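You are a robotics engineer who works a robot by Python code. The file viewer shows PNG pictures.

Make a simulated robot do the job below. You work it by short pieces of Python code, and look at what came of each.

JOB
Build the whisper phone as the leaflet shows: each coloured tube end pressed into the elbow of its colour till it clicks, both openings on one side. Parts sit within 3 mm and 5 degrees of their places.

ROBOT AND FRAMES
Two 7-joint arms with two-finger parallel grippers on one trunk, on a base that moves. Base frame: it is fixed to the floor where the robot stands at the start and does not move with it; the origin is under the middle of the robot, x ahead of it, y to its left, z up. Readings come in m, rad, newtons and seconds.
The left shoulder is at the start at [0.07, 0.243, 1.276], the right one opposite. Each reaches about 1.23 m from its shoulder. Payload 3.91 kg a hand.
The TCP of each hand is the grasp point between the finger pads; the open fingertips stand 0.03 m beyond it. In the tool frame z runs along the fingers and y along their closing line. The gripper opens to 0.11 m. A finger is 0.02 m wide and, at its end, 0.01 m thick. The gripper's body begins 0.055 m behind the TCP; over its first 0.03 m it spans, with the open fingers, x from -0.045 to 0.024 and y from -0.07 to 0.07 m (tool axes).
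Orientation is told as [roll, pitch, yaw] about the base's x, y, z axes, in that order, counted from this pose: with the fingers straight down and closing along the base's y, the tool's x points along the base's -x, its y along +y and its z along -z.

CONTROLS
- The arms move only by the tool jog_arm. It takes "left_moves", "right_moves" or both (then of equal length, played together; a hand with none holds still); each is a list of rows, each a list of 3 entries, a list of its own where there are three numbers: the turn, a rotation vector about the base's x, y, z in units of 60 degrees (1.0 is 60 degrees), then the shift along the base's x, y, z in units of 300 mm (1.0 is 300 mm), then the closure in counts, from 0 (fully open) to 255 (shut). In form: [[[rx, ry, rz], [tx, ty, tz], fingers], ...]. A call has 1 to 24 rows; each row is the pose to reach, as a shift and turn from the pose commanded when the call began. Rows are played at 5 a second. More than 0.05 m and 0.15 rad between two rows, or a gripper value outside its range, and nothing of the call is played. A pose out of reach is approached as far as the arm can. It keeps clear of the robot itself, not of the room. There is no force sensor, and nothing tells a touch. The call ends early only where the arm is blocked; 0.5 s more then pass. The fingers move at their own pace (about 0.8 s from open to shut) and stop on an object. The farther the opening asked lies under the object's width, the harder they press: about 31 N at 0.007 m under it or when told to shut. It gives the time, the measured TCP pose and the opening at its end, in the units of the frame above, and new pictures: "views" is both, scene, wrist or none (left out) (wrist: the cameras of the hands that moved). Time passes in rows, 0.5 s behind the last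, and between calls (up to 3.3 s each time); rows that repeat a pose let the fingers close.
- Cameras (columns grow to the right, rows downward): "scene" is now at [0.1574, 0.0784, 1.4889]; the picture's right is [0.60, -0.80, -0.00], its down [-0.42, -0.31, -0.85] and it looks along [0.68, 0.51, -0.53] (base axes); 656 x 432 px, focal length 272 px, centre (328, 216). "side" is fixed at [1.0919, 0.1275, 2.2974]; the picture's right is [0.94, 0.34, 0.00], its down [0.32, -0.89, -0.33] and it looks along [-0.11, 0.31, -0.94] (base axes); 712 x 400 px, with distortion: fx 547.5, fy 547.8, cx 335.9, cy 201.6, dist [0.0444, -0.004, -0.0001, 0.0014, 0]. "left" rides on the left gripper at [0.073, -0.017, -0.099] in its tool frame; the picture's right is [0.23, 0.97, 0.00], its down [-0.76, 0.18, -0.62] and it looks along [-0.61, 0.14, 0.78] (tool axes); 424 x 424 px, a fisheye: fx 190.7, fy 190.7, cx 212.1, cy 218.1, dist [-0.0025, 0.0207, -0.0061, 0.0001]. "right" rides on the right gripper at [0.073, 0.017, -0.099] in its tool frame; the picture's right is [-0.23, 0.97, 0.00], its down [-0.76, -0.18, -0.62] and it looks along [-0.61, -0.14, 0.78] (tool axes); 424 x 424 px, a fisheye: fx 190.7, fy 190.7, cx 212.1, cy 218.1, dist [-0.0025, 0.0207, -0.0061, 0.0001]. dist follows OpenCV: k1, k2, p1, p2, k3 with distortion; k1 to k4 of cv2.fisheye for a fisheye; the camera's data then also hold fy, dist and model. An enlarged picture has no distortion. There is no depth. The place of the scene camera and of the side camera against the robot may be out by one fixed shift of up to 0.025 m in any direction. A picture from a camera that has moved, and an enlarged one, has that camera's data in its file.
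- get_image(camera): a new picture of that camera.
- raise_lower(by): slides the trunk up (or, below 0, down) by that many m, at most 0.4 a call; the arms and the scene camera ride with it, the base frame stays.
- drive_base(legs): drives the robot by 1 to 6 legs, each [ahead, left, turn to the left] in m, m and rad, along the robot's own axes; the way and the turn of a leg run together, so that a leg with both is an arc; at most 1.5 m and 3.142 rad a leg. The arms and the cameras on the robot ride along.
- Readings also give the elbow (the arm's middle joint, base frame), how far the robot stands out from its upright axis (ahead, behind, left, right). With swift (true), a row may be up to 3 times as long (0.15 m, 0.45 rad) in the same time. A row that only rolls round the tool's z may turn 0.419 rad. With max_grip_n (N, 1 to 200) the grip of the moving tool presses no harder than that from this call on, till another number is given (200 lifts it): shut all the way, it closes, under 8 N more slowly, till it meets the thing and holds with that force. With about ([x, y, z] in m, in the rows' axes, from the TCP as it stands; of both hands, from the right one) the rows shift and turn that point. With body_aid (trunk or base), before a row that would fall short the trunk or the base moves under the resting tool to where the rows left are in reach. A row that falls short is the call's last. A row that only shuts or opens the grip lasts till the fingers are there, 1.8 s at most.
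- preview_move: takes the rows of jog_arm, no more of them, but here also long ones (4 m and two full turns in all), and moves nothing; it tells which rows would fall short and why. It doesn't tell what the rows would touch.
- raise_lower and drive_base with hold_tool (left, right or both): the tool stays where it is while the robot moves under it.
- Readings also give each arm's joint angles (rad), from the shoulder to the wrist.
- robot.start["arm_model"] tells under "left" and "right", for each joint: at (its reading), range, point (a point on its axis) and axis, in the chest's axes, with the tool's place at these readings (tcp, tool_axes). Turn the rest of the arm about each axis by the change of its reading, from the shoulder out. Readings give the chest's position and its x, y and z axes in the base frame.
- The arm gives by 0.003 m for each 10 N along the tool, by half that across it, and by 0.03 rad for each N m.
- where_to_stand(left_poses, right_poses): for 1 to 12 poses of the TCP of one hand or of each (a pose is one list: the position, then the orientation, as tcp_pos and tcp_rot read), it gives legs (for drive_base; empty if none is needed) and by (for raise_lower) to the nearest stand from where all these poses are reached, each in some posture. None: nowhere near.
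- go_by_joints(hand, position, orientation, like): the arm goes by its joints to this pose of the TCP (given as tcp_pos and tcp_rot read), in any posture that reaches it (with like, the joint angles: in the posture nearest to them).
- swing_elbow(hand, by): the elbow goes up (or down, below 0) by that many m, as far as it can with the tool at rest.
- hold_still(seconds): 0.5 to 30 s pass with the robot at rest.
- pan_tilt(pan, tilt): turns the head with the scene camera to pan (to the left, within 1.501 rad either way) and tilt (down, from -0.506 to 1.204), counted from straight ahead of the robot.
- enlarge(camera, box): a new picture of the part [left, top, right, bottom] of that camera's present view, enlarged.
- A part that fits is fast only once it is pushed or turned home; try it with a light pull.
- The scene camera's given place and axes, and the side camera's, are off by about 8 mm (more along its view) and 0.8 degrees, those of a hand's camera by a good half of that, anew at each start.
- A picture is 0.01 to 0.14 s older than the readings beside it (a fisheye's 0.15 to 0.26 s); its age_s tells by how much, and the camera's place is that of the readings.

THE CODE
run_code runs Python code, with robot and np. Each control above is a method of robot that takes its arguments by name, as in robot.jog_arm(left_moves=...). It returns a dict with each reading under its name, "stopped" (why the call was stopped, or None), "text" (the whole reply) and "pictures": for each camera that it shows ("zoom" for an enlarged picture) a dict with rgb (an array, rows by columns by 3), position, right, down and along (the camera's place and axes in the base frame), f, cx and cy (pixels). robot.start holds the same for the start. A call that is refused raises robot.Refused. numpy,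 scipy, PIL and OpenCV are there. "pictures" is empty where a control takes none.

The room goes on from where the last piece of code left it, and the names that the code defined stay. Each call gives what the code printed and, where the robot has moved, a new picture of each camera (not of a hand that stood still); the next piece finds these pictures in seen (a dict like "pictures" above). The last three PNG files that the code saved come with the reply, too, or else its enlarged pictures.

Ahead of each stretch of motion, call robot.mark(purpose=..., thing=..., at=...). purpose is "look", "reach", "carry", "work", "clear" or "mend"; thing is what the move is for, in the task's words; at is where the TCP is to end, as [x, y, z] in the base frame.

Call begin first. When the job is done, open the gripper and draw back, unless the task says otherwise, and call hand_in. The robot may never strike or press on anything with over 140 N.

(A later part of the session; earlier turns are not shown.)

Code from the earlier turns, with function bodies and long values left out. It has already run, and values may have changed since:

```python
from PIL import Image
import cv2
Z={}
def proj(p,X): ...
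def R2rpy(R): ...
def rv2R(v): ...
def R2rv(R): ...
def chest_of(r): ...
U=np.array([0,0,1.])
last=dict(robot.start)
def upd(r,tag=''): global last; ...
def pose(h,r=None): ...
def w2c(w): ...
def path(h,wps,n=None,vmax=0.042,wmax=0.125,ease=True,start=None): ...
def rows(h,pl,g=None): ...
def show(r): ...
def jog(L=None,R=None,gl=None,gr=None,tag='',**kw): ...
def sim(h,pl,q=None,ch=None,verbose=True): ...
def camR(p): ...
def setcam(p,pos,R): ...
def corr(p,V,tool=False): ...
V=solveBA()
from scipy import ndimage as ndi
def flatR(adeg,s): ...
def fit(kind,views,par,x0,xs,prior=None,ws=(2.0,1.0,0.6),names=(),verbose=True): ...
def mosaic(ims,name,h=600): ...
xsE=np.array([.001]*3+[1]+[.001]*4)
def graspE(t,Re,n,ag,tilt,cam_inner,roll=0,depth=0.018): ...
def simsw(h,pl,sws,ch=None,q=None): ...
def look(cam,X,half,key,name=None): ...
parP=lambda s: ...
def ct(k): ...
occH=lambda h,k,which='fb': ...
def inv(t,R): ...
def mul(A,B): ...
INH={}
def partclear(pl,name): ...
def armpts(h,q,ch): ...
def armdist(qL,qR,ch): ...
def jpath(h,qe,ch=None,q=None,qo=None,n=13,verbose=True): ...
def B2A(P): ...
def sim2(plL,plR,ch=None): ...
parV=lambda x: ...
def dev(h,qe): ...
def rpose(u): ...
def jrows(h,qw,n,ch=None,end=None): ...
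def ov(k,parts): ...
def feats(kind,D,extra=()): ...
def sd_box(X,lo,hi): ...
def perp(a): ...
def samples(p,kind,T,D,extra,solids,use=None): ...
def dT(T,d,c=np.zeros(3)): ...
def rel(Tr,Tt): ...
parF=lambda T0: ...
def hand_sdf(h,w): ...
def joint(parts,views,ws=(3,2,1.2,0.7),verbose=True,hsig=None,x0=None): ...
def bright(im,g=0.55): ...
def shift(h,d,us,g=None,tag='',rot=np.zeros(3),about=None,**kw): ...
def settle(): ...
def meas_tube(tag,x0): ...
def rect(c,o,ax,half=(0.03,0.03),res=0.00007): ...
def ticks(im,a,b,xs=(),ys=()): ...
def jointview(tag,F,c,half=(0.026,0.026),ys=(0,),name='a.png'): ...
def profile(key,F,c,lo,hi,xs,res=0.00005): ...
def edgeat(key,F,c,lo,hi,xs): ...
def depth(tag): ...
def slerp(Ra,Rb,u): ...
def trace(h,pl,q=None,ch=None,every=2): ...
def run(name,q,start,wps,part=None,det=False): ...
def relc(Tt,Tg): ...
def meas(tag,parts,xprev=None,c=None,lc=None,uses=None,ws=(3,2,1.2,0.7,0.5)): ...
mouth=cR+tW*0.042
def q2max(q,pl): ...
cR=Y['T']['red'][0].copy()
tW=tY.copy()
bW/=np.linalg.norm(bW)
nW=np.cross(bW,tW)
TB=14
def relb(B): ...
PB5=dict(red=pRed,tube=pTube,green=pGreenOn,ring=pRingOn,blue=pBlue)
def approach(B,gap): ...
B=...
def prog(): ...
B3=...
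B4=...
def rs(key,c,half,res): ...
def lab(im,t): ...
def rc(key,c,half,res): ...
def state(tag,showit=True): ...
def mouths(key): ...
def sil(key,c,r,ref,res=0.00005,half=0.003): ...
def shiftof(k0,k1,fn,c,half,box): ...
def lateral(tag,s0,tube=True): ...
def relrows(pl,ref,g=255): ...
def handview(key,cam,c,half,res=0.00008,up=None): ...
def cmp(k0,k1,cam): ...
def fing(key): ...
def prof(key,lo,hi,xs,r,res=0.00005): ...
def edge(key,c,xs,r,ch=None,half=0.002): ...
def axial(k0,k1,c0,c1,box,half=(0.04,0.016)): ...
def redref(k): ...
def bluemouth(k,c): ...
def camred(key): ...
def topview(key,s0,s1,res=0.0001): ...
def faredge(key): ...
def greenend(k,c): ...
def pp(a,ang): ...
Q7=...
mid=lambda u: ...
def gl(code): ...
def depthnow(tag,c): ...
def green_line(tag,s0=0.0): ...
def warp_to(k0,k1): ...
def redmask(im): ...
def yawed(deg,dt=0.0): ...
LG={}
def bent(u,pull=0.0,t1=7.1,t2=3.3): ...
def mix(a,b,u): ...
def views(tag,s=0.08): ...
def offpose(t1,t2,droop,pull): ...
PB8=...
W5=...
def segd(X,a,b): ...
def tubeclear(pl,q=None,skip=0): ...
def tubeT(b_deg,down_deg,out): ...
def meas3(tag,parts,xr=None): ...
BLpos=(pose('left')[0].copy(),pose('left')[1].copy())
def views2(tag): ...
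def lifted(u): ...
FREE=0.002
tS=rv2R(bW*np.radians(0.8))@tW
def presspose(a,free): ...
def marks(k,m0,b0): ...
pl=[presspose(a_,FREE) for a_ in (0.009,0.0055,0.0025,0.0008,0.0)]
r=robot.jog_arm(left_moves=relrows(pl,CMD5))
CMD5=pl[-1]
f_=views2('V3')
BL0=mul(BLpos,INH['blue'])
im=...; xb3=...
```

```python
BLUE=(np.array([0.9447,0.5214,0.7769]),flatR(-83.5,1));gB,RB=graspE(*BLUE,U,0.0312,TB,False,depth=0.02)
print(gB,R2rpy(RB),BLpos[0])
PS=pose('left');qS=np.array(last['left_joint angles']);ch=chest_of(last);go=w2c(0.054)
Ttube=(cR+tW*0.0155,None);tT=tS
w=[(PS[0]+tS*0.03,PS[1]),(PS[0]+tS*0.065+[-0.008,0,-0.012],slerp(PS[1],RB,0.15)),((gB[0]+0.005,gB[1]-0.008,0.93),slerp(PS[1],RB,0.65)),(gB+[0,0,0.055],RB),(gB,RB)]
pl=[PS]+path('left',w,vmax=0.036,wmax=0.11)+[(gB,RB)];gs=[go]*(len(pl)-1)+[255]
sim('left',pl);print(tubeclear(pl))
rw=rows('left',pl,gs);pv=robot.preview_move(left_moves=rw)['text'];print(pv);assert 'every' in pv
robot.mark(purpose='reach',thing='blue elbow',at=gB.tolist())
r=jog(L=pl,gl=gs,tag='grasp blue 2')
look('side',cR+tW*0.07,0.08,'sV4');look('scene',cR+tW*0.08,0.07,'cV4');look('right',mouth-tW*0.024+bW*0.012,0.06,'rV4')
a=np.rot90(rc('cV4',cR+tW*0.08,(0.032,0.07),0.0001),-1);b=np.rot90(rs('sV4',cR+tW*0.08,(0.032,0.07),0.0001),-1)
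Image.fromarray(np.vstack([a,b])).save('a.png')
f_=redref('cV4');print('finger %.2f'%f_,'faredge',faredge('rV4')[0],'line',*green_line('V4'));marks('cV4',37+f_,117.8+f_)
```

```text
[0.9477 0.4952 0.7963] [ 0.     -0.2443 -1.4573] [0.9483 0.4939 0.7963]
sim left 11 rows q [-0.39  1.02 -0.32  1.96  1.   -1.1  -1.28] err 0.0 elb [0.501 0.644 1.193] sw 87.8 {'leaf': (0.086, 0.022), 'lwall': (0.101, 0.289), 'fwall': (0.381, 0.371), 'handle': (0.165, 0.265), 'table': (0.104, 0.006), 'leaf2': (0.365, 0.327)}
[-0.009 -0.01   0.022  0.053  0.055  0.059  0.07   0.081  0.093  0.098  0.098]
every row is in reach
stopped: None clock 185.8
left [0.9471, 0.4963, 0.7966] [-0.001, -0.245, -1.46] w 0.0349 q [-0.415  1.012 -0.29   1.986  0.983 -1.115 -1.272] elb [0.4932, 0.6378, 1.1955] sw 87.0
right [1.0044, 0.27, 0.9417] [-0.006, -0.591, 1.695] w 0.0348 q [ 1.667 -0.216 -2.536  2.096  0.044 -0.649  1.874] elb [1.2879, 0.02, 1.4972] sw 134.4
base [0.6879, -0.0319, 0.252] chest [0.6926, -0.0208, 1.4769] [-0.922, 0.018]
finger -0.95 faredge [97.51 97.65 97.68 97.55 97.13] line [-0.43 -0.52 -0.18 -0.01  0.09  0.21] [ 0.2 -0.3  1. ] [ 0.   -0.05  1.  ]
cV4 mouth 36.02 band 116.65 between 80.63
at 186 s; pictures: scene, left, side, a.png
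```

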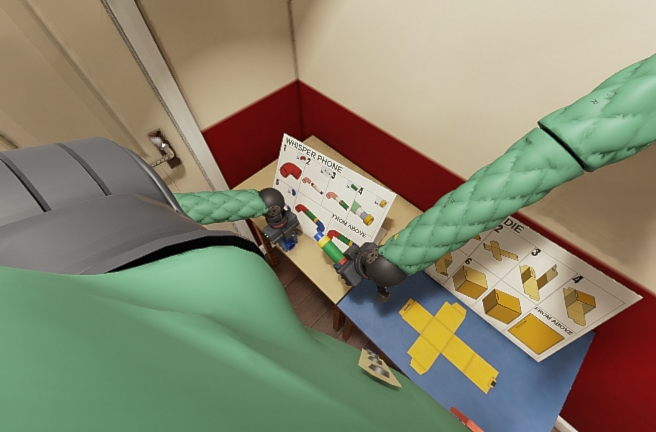

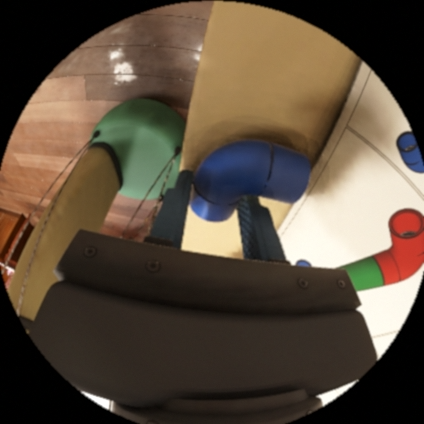

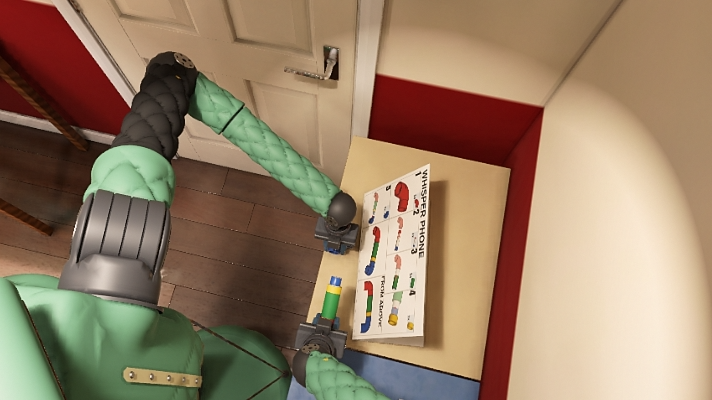

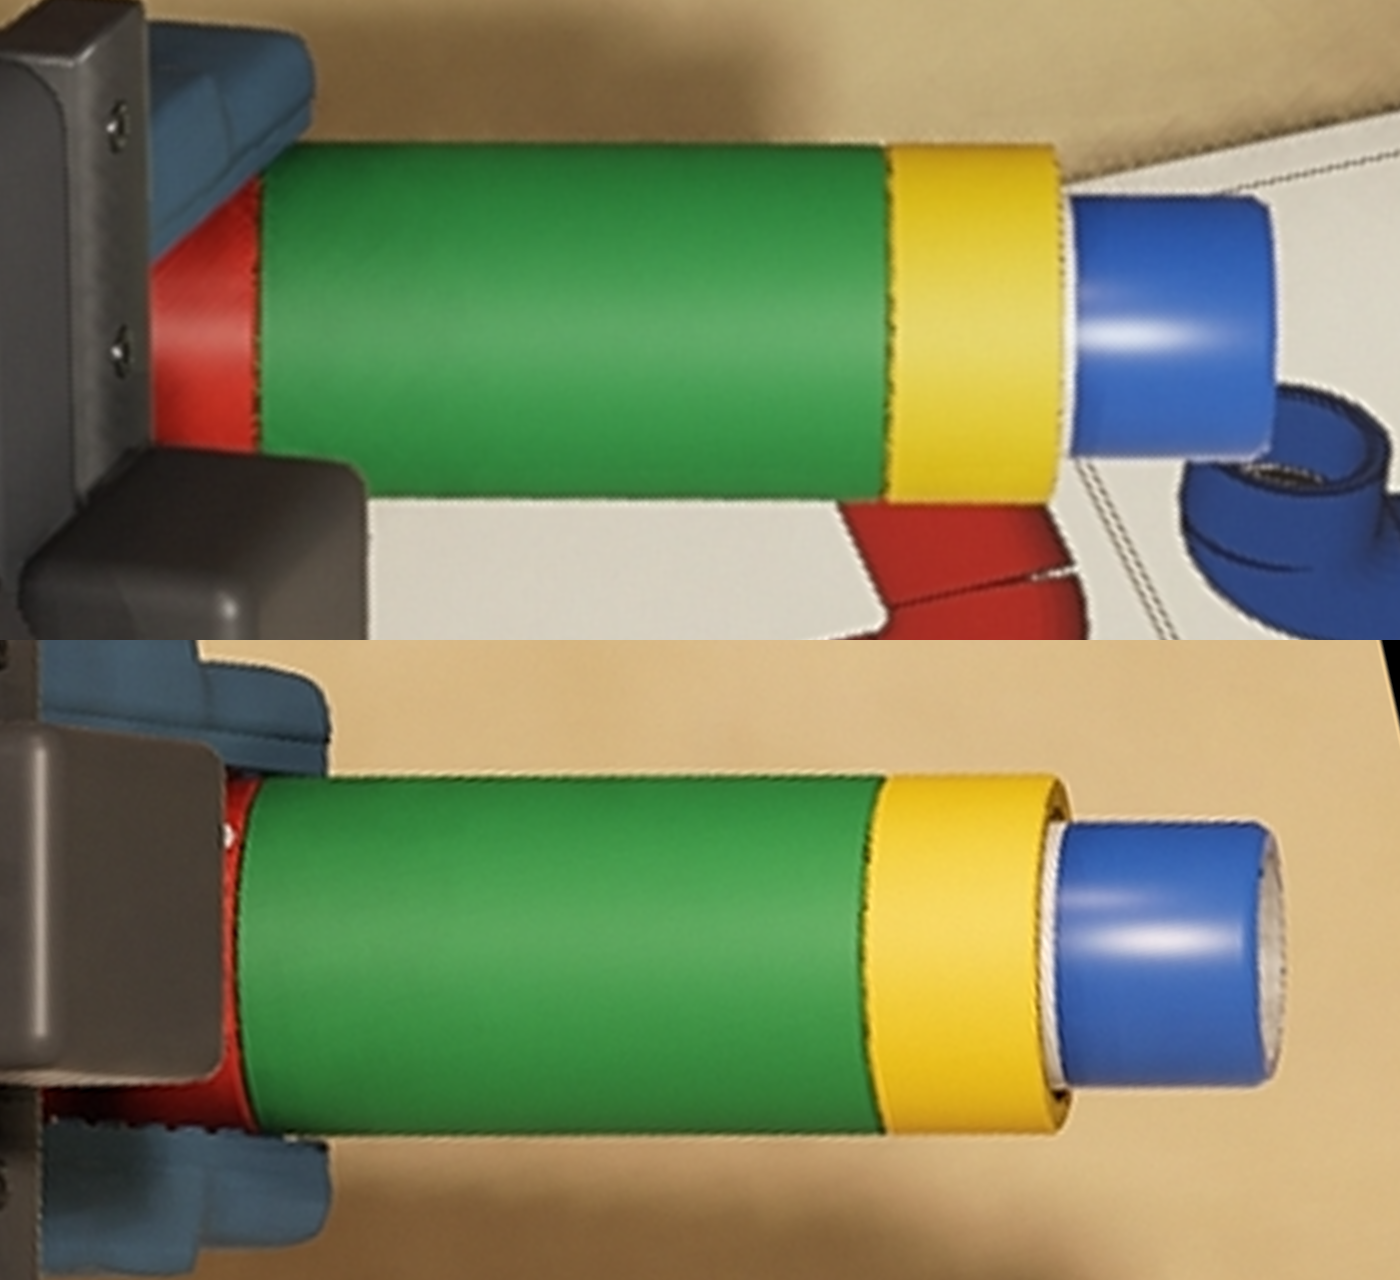

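```python
look('left',BLUE[0]+BLUE[1]@[0.02,0.012,0],0.055,'lb4')
xb4,im=fit('elbow',[dict(p=ct('lb4'),occ=occH('left','lb4'))],parP(1),[*BLUE[0],-83.5],xsE[:4],ws=(3,1.5,.6));mosaic(im,'a.png',848)
INH['blue']=mul(inv(*pose('left',Z['lb4']['rd'])),(xb4[:3],flatR(xb4[3],1)))
for nm,old in (('first grasp',PB5['blue']['T']),('B3',B3['In']['blue'])):
    d=mul(inv(*old),INH['blue']);print(nm,np.round((d[0]+d[1]@[0.032,0,0]-[0.032,0,0])*1e3,2),np.degrees(R2rv(d[1])).round(2))
for tg in ('creep','in to detent','regrip and out','pull X'):
    Tb=mul(pose('left',LG[tg]),B3['In']['blue']);print(tg,'axis b,n',np.degrees([-Tb[1][:,0]@bW,-Tb[1][:,0]@nW]).round(2),'roll',np.degrees(Tb[1][:,1]@nW).round(2))
for G_ in (B,B4,Q7,W5): print('red axis b,n',np.degrees([G_['T']['red'][1][:,0]@bW,G_['T']['red'][1][:,0]@nW]).round(2),'roll',np.degrees(G_['T']['red'][1][:,1]@nW).round(2))
```

```text
elbow [  0.9444   0.5214   0.7757 -83.7436] med mm [0.092] [144]
first grasp [ 0.31  0.01 -1.56] [-0.11  0.12 -0.94]
B3 [ 0.37 -0.01 -1.6 ] [-0.11  0.2  -1.26]
creep axis b,n [-0.1  0. ] roll -0.27
in to detent axis b,n [ 0.09 -0.17] roll -0.09
regrip and out axis b,n [-0.48  0.28] roll 0.1
pull X axis b,n [-0.4   0.11] roll 0.0
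red axis b,n [-0.25  0.46] roll -0.01
red axis b,n [-0.27  0.52] roll -0.11
red axis b,n [-0.32  0.57] roll -0.03
red axis b,n [-0.39  1.08] roll -0.37
at 186 s; pictures: a.png
```

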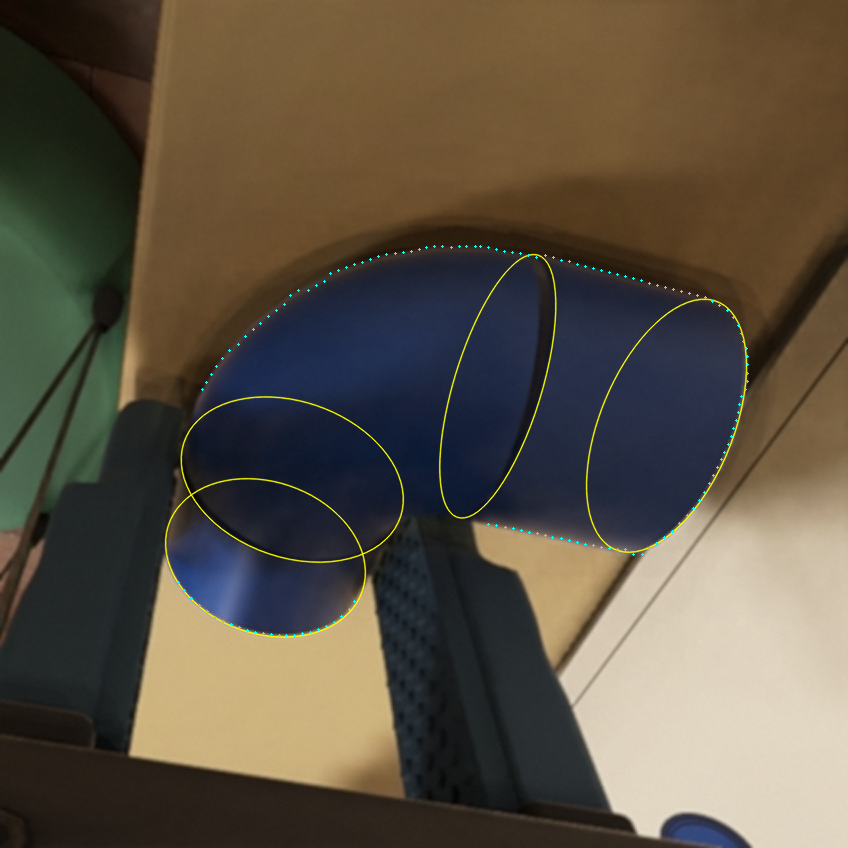

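```python
tS=rv2R(nW*np.radians(0.2))@rv2R(bW*np.radians(0.7))@tW
bS=bW+nW*np.radians(-0.3);bS-=tS*(bS@tS);bS/=np.linalg.norm(bS)
TIP=cR+tW*0.1343-bW*0.0004+nW*0.0008
bl=(TIP+tS*(0.042+0.006),np.stack([-tS,bS,np.cross(-tS,bS)],1));pb,Rb_=mul(bl,inv(*INH['blue']));print(pb,R2rpy(Rb_))
PS=pose('left');qS=np.array(last['left_joint angles']);ch=chest_of(last)
w=[(PS[0]+[0,0.003,0.05],PS[1]),((0.958,0.495,0.935),slerp(PS[1],Rb_,0.45)),(pb+tS*0.05+[-0.004,0,-0.006],slerp(PS[1],Rb_,0.95)),(pb+tS*0.02,Rb_),(pb,Rb_)]
pl=path('left',w,vmax=0.034,wmax=0.11);pl=pl[:-1]+[(pb+tS*0.003,Rb_),(pb,Rb_)]
sim('left',pl);print(tubeclear(pl),partclear(pl,'blue'),np.round([(p_-pb)@tS for p_,_ in pl],3))
pv=robot.preview_move(left_moves=rows('left',pl,255))['text'];print(pv);assert 'every' in pv
robot.mark(purpose='carry',thing='blue elbow',at=pb.tolist())
r=jog(L=pl,gl=255,tag='blue carry 2')
def views3(tag,s0=0.135):
    look('side',cR+tW*0.07,0.08,'s'+tag);look('scene',cR+tW*0.085,0.07,'c'+tag);look('right',mouth-tW*0.024+bW*0.012,0.06,'r'+tag)
    look('left',pose('left')[0]+tW*0.003+bW*0.008-nW*0.02,0.05,'l'+tag);look('scene',cR+tW*s0,0.04,'cj'+tag)
    a=np.rot90(rc('cj'+tag,cR+tW*s0,(0.03,0.035),0.00008),-1);b=np.rot90(rs('s'+tag,cR+tW*0.11,(0.03,0.035),0.00008),-1)
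    Image.fromarray(np.hstack([a,b])).save('a.png');mosaic([Z['l'+tag]['rgb']],'b.png',848)
    f_=redref('c'+tag);print(tag,'finger %.2f'%f_,'faredge',faredge('r'+tag)[0],'line',*green_line(tag));return f_
views3('U1')
```

```text
[0.9898 0.3947 0.9854] [-0.0026  0.0638 -1.4512]
sim left 10 rows q [-0.14  0.99 -0.43  2.38  0.73 -1.68 -0.84] err 0.0 elb [0.569 0.651 1.168] sw 68.7 {'leaf': (0.096, 0.031), 'lwall': (0.101, 0.285), 'fwall': (0.381, 0.371), 'handle': (0.169, 0.263), 'table': (0.124, 0.025), 'leaf2': (0.384, 0.344)}
[ 0.093  0.083  0.07   0.064  0.065  0.058  0.029  0.001 -0.009 -0.011] {'leaf': 0.023, 'table': 0.018} [0.051 0.063 0.073 0.081 0.083 0.068 0.042 0.014 0.003 0.   ]
every row is in reach
stopped: None clock 188.1
left [0.9894, 0.3926, 0.987] [-0.004, 0.062, -1.451] w 0.0349 q [-0.148  0.993 -0.426  2.41   0.717 -1.698 -0.822] elb [0.5701, 0.6505, 1.1653] sw 68.2
right [1.0042, 0.2701, 0.9418] [-0.006, -0.591, 1.695] w 0.0348 q [ 1.674 -0.218 -2.532  2.101  0.049 -0.651  1.874] elb [1.2869, 0.0157, 1.4981] sw 134.4
base [0.6879, -0.0319, 0.252] chest [0.6931, -0.0204, 1.4744] [-0.922, 0.018]
U1 finger 0.25 faredge [97.46 97.57 97.63 97.49 97.07] line [-0.56 -0.65 -0.2   0.1   0.22  0.25] [ 0.1 -0.5  1. ] [ 0.   -1.25  0.99]
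at 188 s; pictures: scene, left, side, a.png, b.png
```

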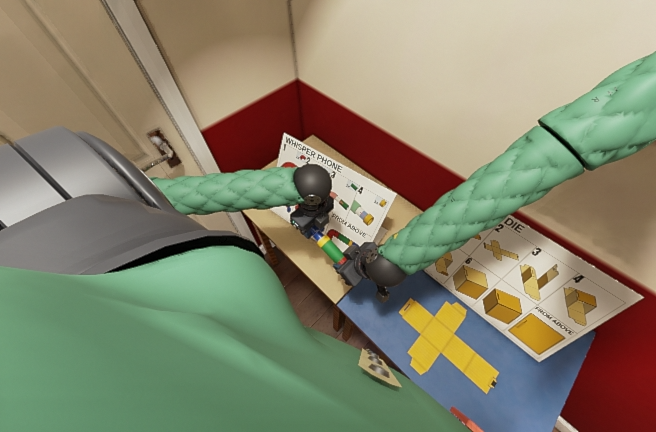

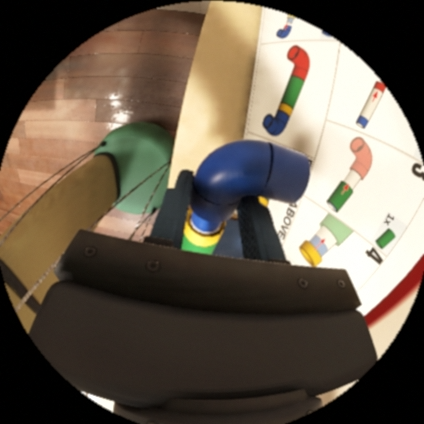

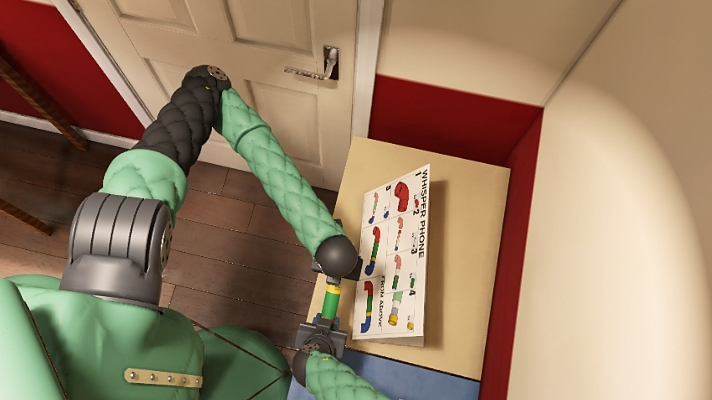

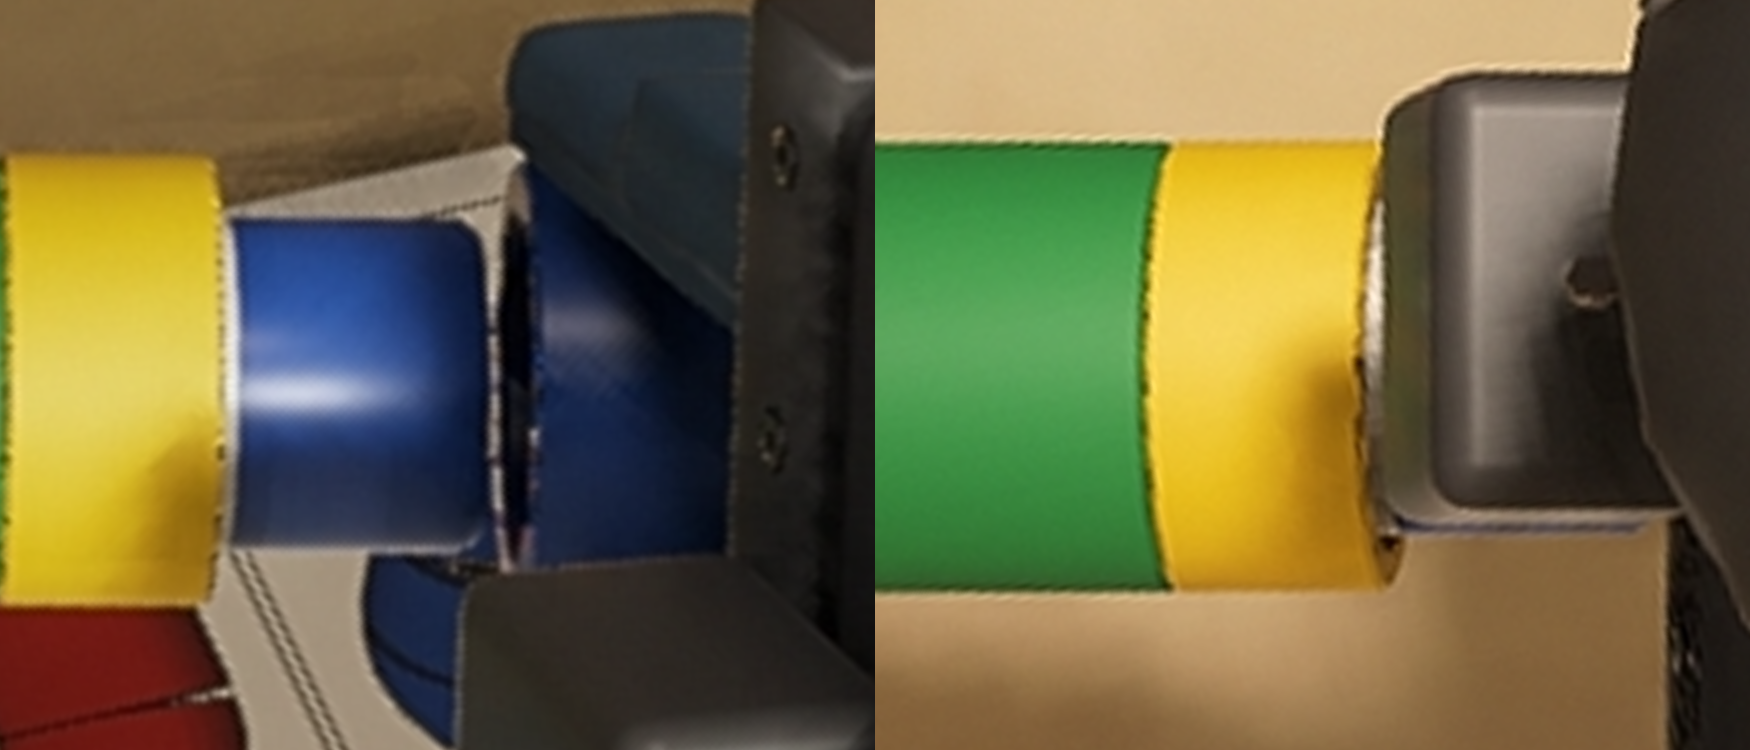

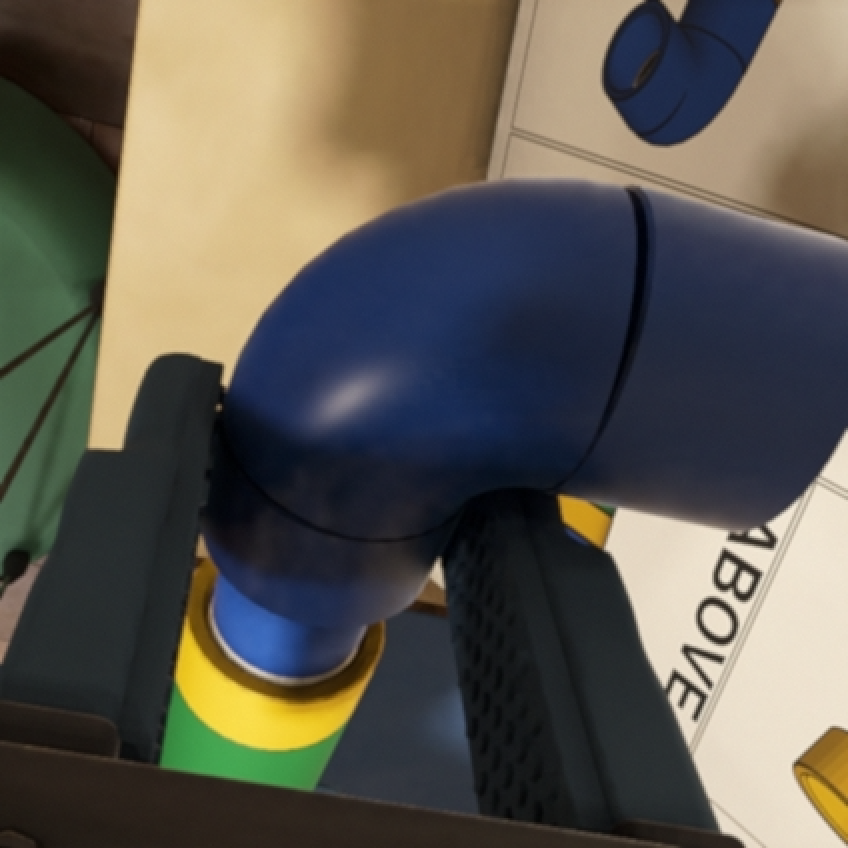

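```python
def profs(tag,mb):
    k='c'+tag;xs_=np.linspace(0.001,0.007,13)
    s,p=prof(k,0.1150,0.1205,xs_,0.01335);v=ndi.gaussian_filter1d(p[:,0],2);g=np.gradient(v);i0=np.where(p[:,2]>p[:,0]*0.85)[0][0];g[:i0]=0;i=g.argmin();w_=np.maximum(-g+0.5*g[i],0)*(np.abs(s-s[i])<0.6);bd=(s*w_).sum()/w_.sum()
    re_=edge(k,bd-1.2,np.linspace(-0.004,0.006,11),0.018,[0,0,1],half=0.0012);bm=bluemouth(k,mb)
    print('band %.2f ring end %.2f blue mouth %.2f -> band to mouth %.2f'%(bd,re_,bm,bm-bd));return bd,re_,bm
bd,re_,bm=profs('U1',141.5)
PBU=dict(red=dict(PB8['red'],T=W5['In']['red'],sig=[.0003]*3+[.006,.012,.006]),
  tube=dict(PB5['tube'],T=(np.array([0.0226,0,0]),B['In']['tube'][1]*0+PB5['tube']['T'][1]),sig=[.0001,.0001,.0001,.003,.003,.0001]),
  green=dict(PB5['green'],T=(np.array([0,0.0004,0.0196]),np.eye(3)),sig=[.0003,.0003,.0003,.003,.003,.0001]),ring=dict(PB5['ring'],T=(np.array([0,0.0004,0.0817]),np.eye(3)),sig=[.0003,.0003,.0004,.006,.006,.0001]),
  blue=dict(PB5['blue'],T=INH['blue'],sig=[.0007]*3+[.008,.008,.015]))
HR=pose('right');tip0=mul(mul(HR,PBU['red']['T']),PBU['tube']['T']);tip0=tip0[0]+tip0[1][:,2]*0.12
Tb=mul(pose('left'),INH['blue']);mb_=Tb[0]+Tb[1][:,0]*0.042
print('tip by right hand',np.round((tip0-cR)@np.c_[tW,bW,nW]*1e3,2),'blue mouth by left',np.round((mb_-cR)@np.c_[tW,bW,nW]*1e3,2))
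want_tip=mb_-tW*(bm-bd-20.0)*1e-3;dR=want_tip-tip0;dR-=nW*(dR@nW)*0.5
x0=np.r_[np.zeros(30),B['x'][-30:]];x0[-6:-3]=HR[1].T@dR;x0[-3:]=0
US=dict(l=dict(red=[],ring=['s',0,1],tube=['s',3]),r=dict(tube=[],blue=[]),s=dict(red=[],blue=[]),c=dict(red=[]))
U1=meas('U1m',PBU,xprev=x0,c=cR+tW*0.12,lc=cR+tW*0.158+bW*0.01,uses=US);print(relb(U1))
```

```text
band 118.11 ring end 116.74 blue mouth 141.07 -> band to mouth 22.96
tip by right hand [137.28  -0.81   1.16] blue mouth by left [138.82  -1.04   3.02]
lU1m tube {-1: (8, 0.09), 3: (29, 0.46)}
lU1m green {-1: (8, 0.04), 1: (10, 0.03)}
lU1m ring {-1: (8, 0.12), 0: (22, 0.03), 1: (27, 0.34)}
lU1m blue {-1: (74, 0.29), 0: (21, 0.13), 1: (18, 0.12)}
rU1m red {-1: (76, 0.29), 0: (23, 0.16), 1: (28, 0.12)}
rU1m green {-1: (27, 0.15), 1: (22, 0.07)}
rU1m ring {-1: (5, 0.1), 0: (10, 0.2), 1: (12, 0.36)}
sU1m green {-1: (59, 0.03), 1: (22, 0.06)}
sU1m ring {-1: (15, 0.09), 0: (24, 0.11), 1: (19, 0.14)}
cU1m tube {-1: (16, 0.11), 1: (21, 0.49), 3: (23, 0.08)}
cU1m green {-1: (53, 0.09), 0: (12, 0.47), 1: (23, 0.08)}
cU1m ring {-1: (16, 0.1), 0: (23, 0.11), 1: (23, 0.33)}
cU1m blue {0: (27, 0.35)}
  d red [ 0.06 -0.02 -0.06] [-0.07 -0.23  0.06]
  d tube [-0.01  0.04 -0.02] [-0.05  0.06  0.  ]
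  d green [-0.13  0.51  0.43] [-0.14  0.01  0.  ]
  d ring [-0.06  0.55 -0.09] [-0.09  0.11  0.  ]
  d blue [-0.04  0.07  0.07] [-0.02  0.25  0.28]
  d lU1m [-0.01 -0.07  0.03] [ 0.05  0.03 -0.02]
  d rU1m [-0.04 -0.11 -0.09] [-0.01  0.02  0.01]
  d sU1m [-0.28 -0.53 -0.42] [ 0.02 -0.01  0.08]
  d cU1m [ 1.07 -1.01  1.98] [ 0.01  0.03 -0.07]
  d right hand [ 0.51  0.88 -1.83] [-0.01 -0.08 -0.  ]
gap 2.55  b 0.58  z(-n) -0.62 mm; tilt b -0.31 z 0.17; roll 0.07 deg
at 188 s; pictures: a.png, b.png
```

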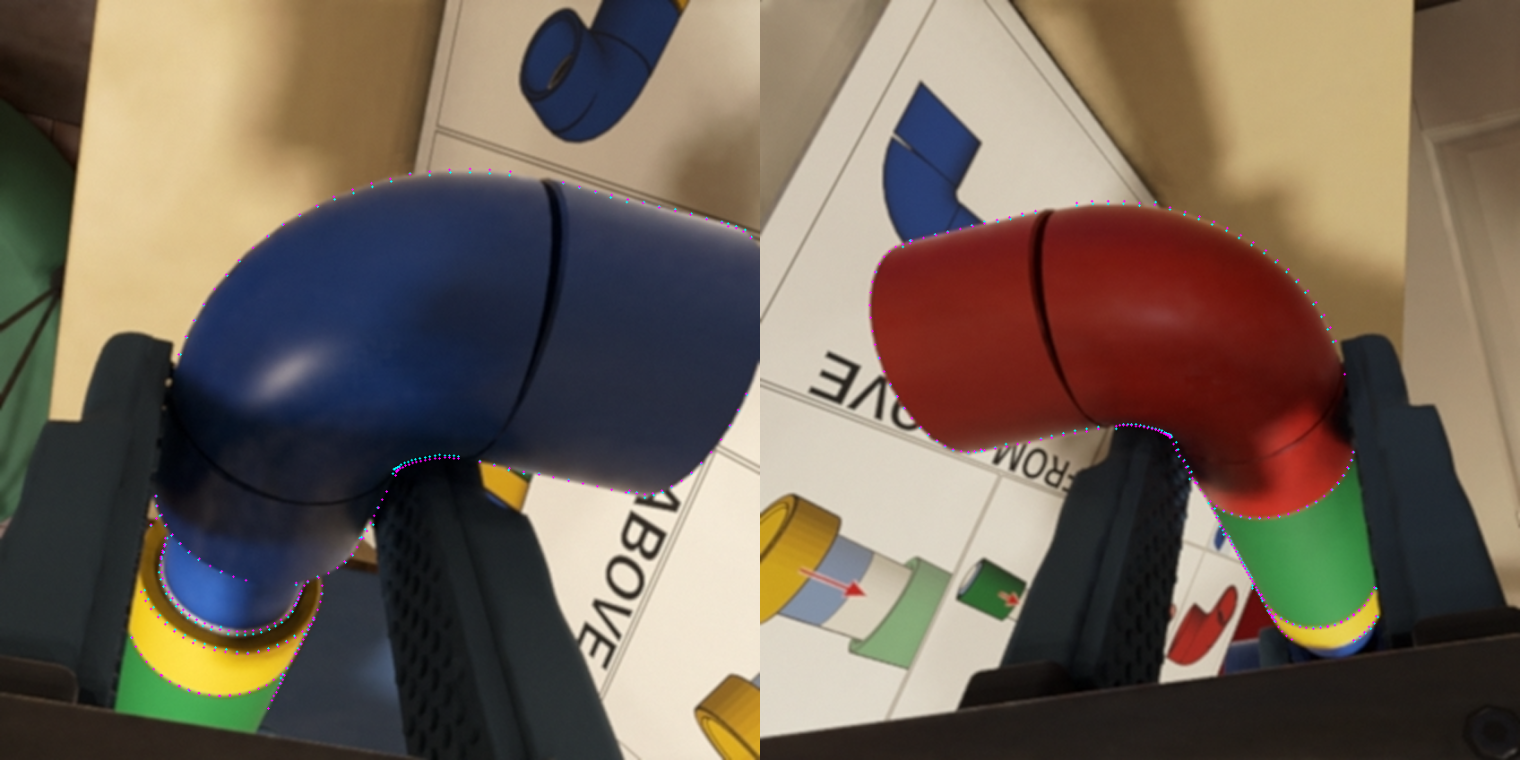

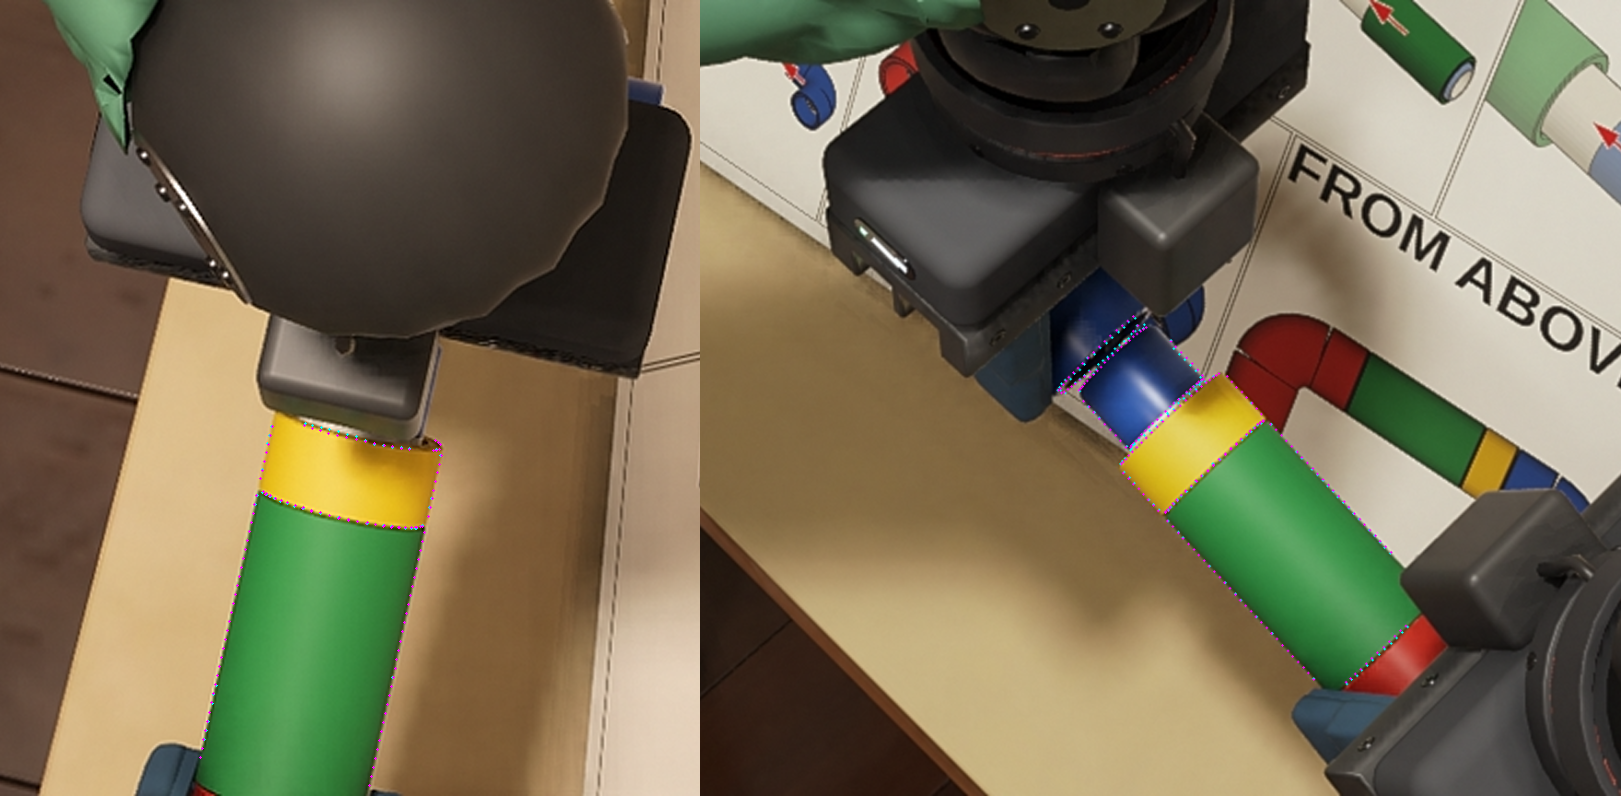

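```python
camL=U1['C']['lU1m'];HLU=pose('left',Z['lU1m']['rd'])
def lcam(key):
    """left picture in the tool frame, with the mount correction of the U1 fit"""
    b=corr(Z[key],V,True);T_=dT((b['position'],camR(b)),U1['x'][30:36]);return setcam(b,*T_)
def unroll(key,Tb,r_,s0,s1,angs,res=0.00005):
    cc=lcam(key);ss=np.arange(s0,s1,res);A_,S_=np.meshgrid(np.radians(angs),ss)
    X=Tb[0]+S_.reshape(-1,1)*Tb[1][:,0]+r_*(np.sin(A_).reshape(-1,1)*Tb[1][:,1]+np.cos(A_).reshape(-1,1)*Tb[1][:,2])
    uv=proj(cc,X).reshape(*A_.shape,2).astype(np.float32);return cv2.remap(Z[key]['rgb'],uv[...,0],uv[...,1],cv2.INTER_CUBIC),ss
angs=np.arange(-70,70.1,0.35)
look('left',pose('left')[0]+tW*0.003-nW*0.03-tW*0.012,0.03,'lU1z')
TbU=U1['In']['blue'];TbO=dT(B3['In']['blue'],np.zeros(6))
a,ss=unroll('lU1z',TbU,0.018,0.036,0.090,angs);b,_=unroll('lW0',TbO,0.018,0.036,0.090,angs);c_,_=unroll('lU1z',TbU,0.01335,0.036,0.090,angs)
im=np.hstack([bright(a,0.6),bright(c_,0.6),bright(b,0.6)]);im[(np.round((ss-0.036)/0.00005).astype(int)%120==0),::5]=(0,255,255)
Image.fromarray(im).save('a.png');mosaic([bright(Z['lU1z']['rgb'],0.6)],'b.png',848)
for nm,G_ in (('B4',B4),('Q7',Q7),('W5',W5),('U1',U1)):
    Tb=G_['T']['blue'];o=[]
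    for k,s_ in (('ring',0.017),('ring',0),('green',0.062)):
        Tk=G_['T'][k];o.append(np.round(Tb[1].T@(Tk[0]+Tk[1][:,2]*s_-Tb[0])*1e3,2))
    print(nm,*o,'axis',np.degrees(Tb[1].T@-G_['T']['green'][1][:,2]).round(2)[1:],'sag',G_['In']['ring'][0][:2]*1e3)
```

```text
B4 [41.69 -0.34 -0.12] [58.69 -0.57 -0.16] [58.28 -0.74 -0.24] axis [-0.62 -0.02] sag [0.0171 0.3885]
Q7 [41.69 -0.32 -0.36] [58.69 -0.45 -0.32] [58.58 -0.6  -0.42] axis [-0.4   0.06] sag [0.0445 0.4693]
W5 [54.49  0.2  -1.55] [71.48  0.56 -1.83] [70.92  0.05 -1.72] axis [ 1.58 -1.34] sag [0.0357 0.3897]
U1 [65.93 -0.73 -1.66] [82.93 -0.85 -1.69] [82.51 -0.91 -1.8 ] axis [-0.32 -0.04] sag [-0.0555  0.945 ]
at 188 s; pictures: a.png, b.png
```

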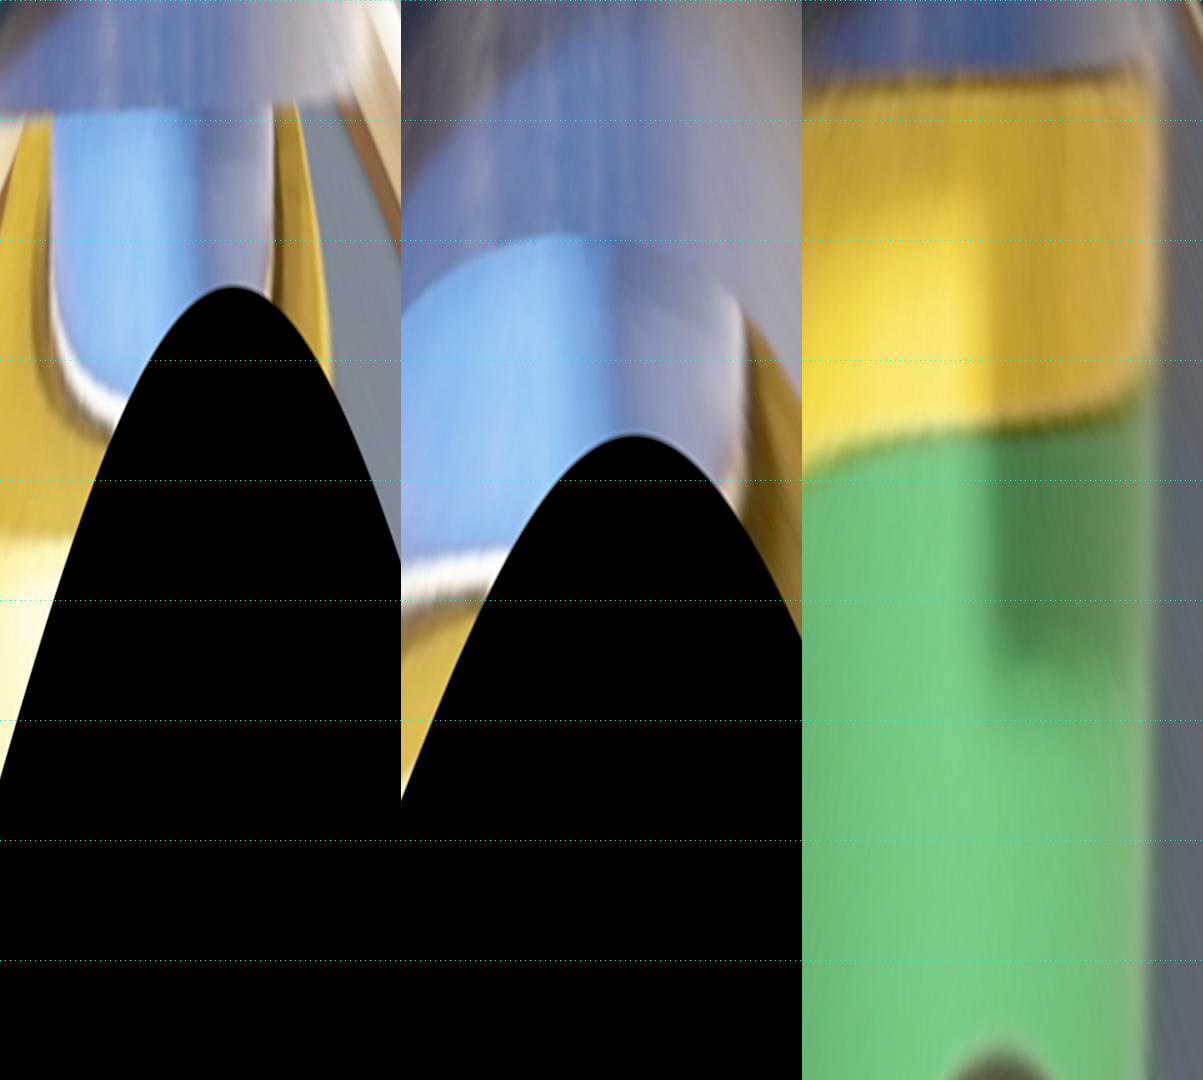

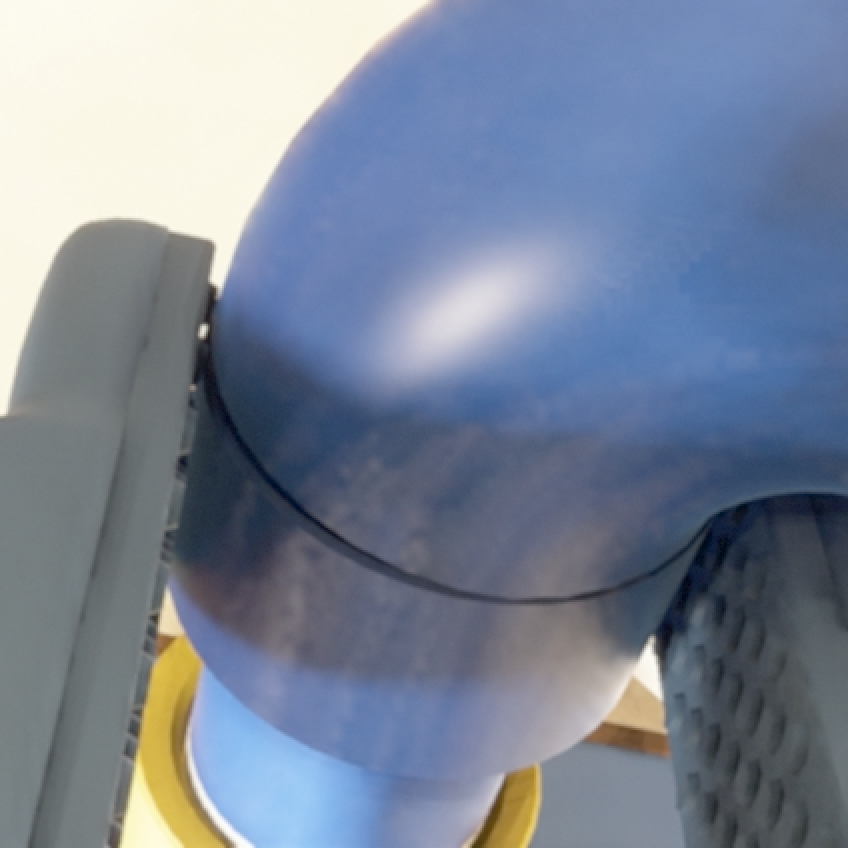

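```python
angs=np.arange(-60,60.1,0.3)
a,ss=unroll('lU1m',TbU,0.018,0.036,0.090,angs);c_,_=unroll('lU1m',TbU,0.01335,0.036,0.090,angs)
b,_=unroll('lQ7',Q7['In']['blue'],0.018,0.036,0.090,angs);b2,_=unroll('lB4',B4['In']['blue'],0.018,0.036,0.090,angs)
im=np.hstack([bright(x_,0.6) for x_ in (a,c_,b,b2)]);im[(np.round((ss-0.036)/0.00005).astype(int)%120==0),::5]=(0,255,255)
Image.fromarray(im).save('a.png')
def uedge(im,ss,c,lo,hi,w,half=0.002):
    p=im[:,(angs>=lo)&(angs<=hi)].astype(float).mean(1)@np.array(w,float);g=np.abs(ndi.gaussian_filter1d(p,5,order=1));g[np.abs(ss-c*1e-3)>half]=0;i=g.argmax();ww=np.maximum(g-0.5*g[i],0)*(np.abs(ss-ss[i])<0.001);return round((ss*ww).sum()/ww.sum()*1e3,2)
for nm,im_,c0,c1 in (('U1',a,41.7,81),('Q7',b,41.7,58.7),('B4',b2,41.7,58.7)):
    print(nm,'mouth',[uedge(im_,ss,c0,l_,l_+15,[0,0,1],0.0015) for l_ in (-45,-30,-15,0,15,30)],'ring/green',[uedge(im_,ss,c1,l_,l_+15,[1,-0.7,0],0.003) for l_ in (-45,-30,-15,0,15,30)])
print('U1 ring end',[uedge(a,ss,64,l_,l_+15,[1,1,0],0.0025) for l_ in (-45,-30,-15,0,15,30)],'band',[uedge(c_,ss,63,l_,l_+15,[1,0,0],0.002) for l_ in (-45,-30,-15,0,15,30)])
for k,mb,gr in (('cU1',141.1,99.5),('cQ7',121.5,102.8),('cB4',117.1,98.5)):
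    try: print(k,'mouth',round(bluemouth(k,mb),2),'green/ring',round(edge(k,gr,np.linspace(-0.006,0.006,13),0.018,[1,-0.7,0],half=0.003),2))
    except Exception as e: print(k,e)
cc=lcam('lU1m');v=TbU[1].T@(cc['position']-TbU[0]);print('camera in blue frame',v*1e3)
```

```text
U1 mouth [np.float64(41.62), np.float64(41.51), np.float64(41.48), np.float64(42.38), np.float64(42.04), np.float64(41.32)] ring/green [np.float64(80.53), np.float64(80.05), np.float64(79.53), np.float64(78.95), np.float64(78.4), np.float64(78.31)]
Q7 mouth [np.float64(40.38), np.float64(40.4), np.float64(40.4), np.float64(40.36), np.float64(40.33), np.float64(40.31)] ring/green [np.float64(57.86), np.float64(57.7), np.float64(57.64), np.float64(57.51), np.float64(57.35), np.float64(57.05)]
B4 mouth [np.float64(40.95), np.float64(40.86), np.float64(40.89), np.float64(40.92), np.float64(40.76), np.float64(40.61)] ring/green [np.float64(58.67), np.float64(58.54), np.float64(58.34), np.float64(58.21), np.float64(57.98), np.float64(57.59)]
U1 ring end [np.float64(62.8), np.float64(62.52), np.float64(62.18), np.float64(62.63), np.float64(61.95), np.float64(61.73)] band [np.float64(63.44), np.float64(63.18), np.float64(62.89), np.float64(62.63), np.float64(62.05), np.float64(63.29)]
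cU1 mouth 141.09 green/ring 99.63
cQ7 mouth 122.35 green/ring 103.94
cB4 mouth 117.08 green/ring 98.6
camera in blue frame [-66.502  -17.9932  96.5075]
at 188 s; pictures: a.png
```

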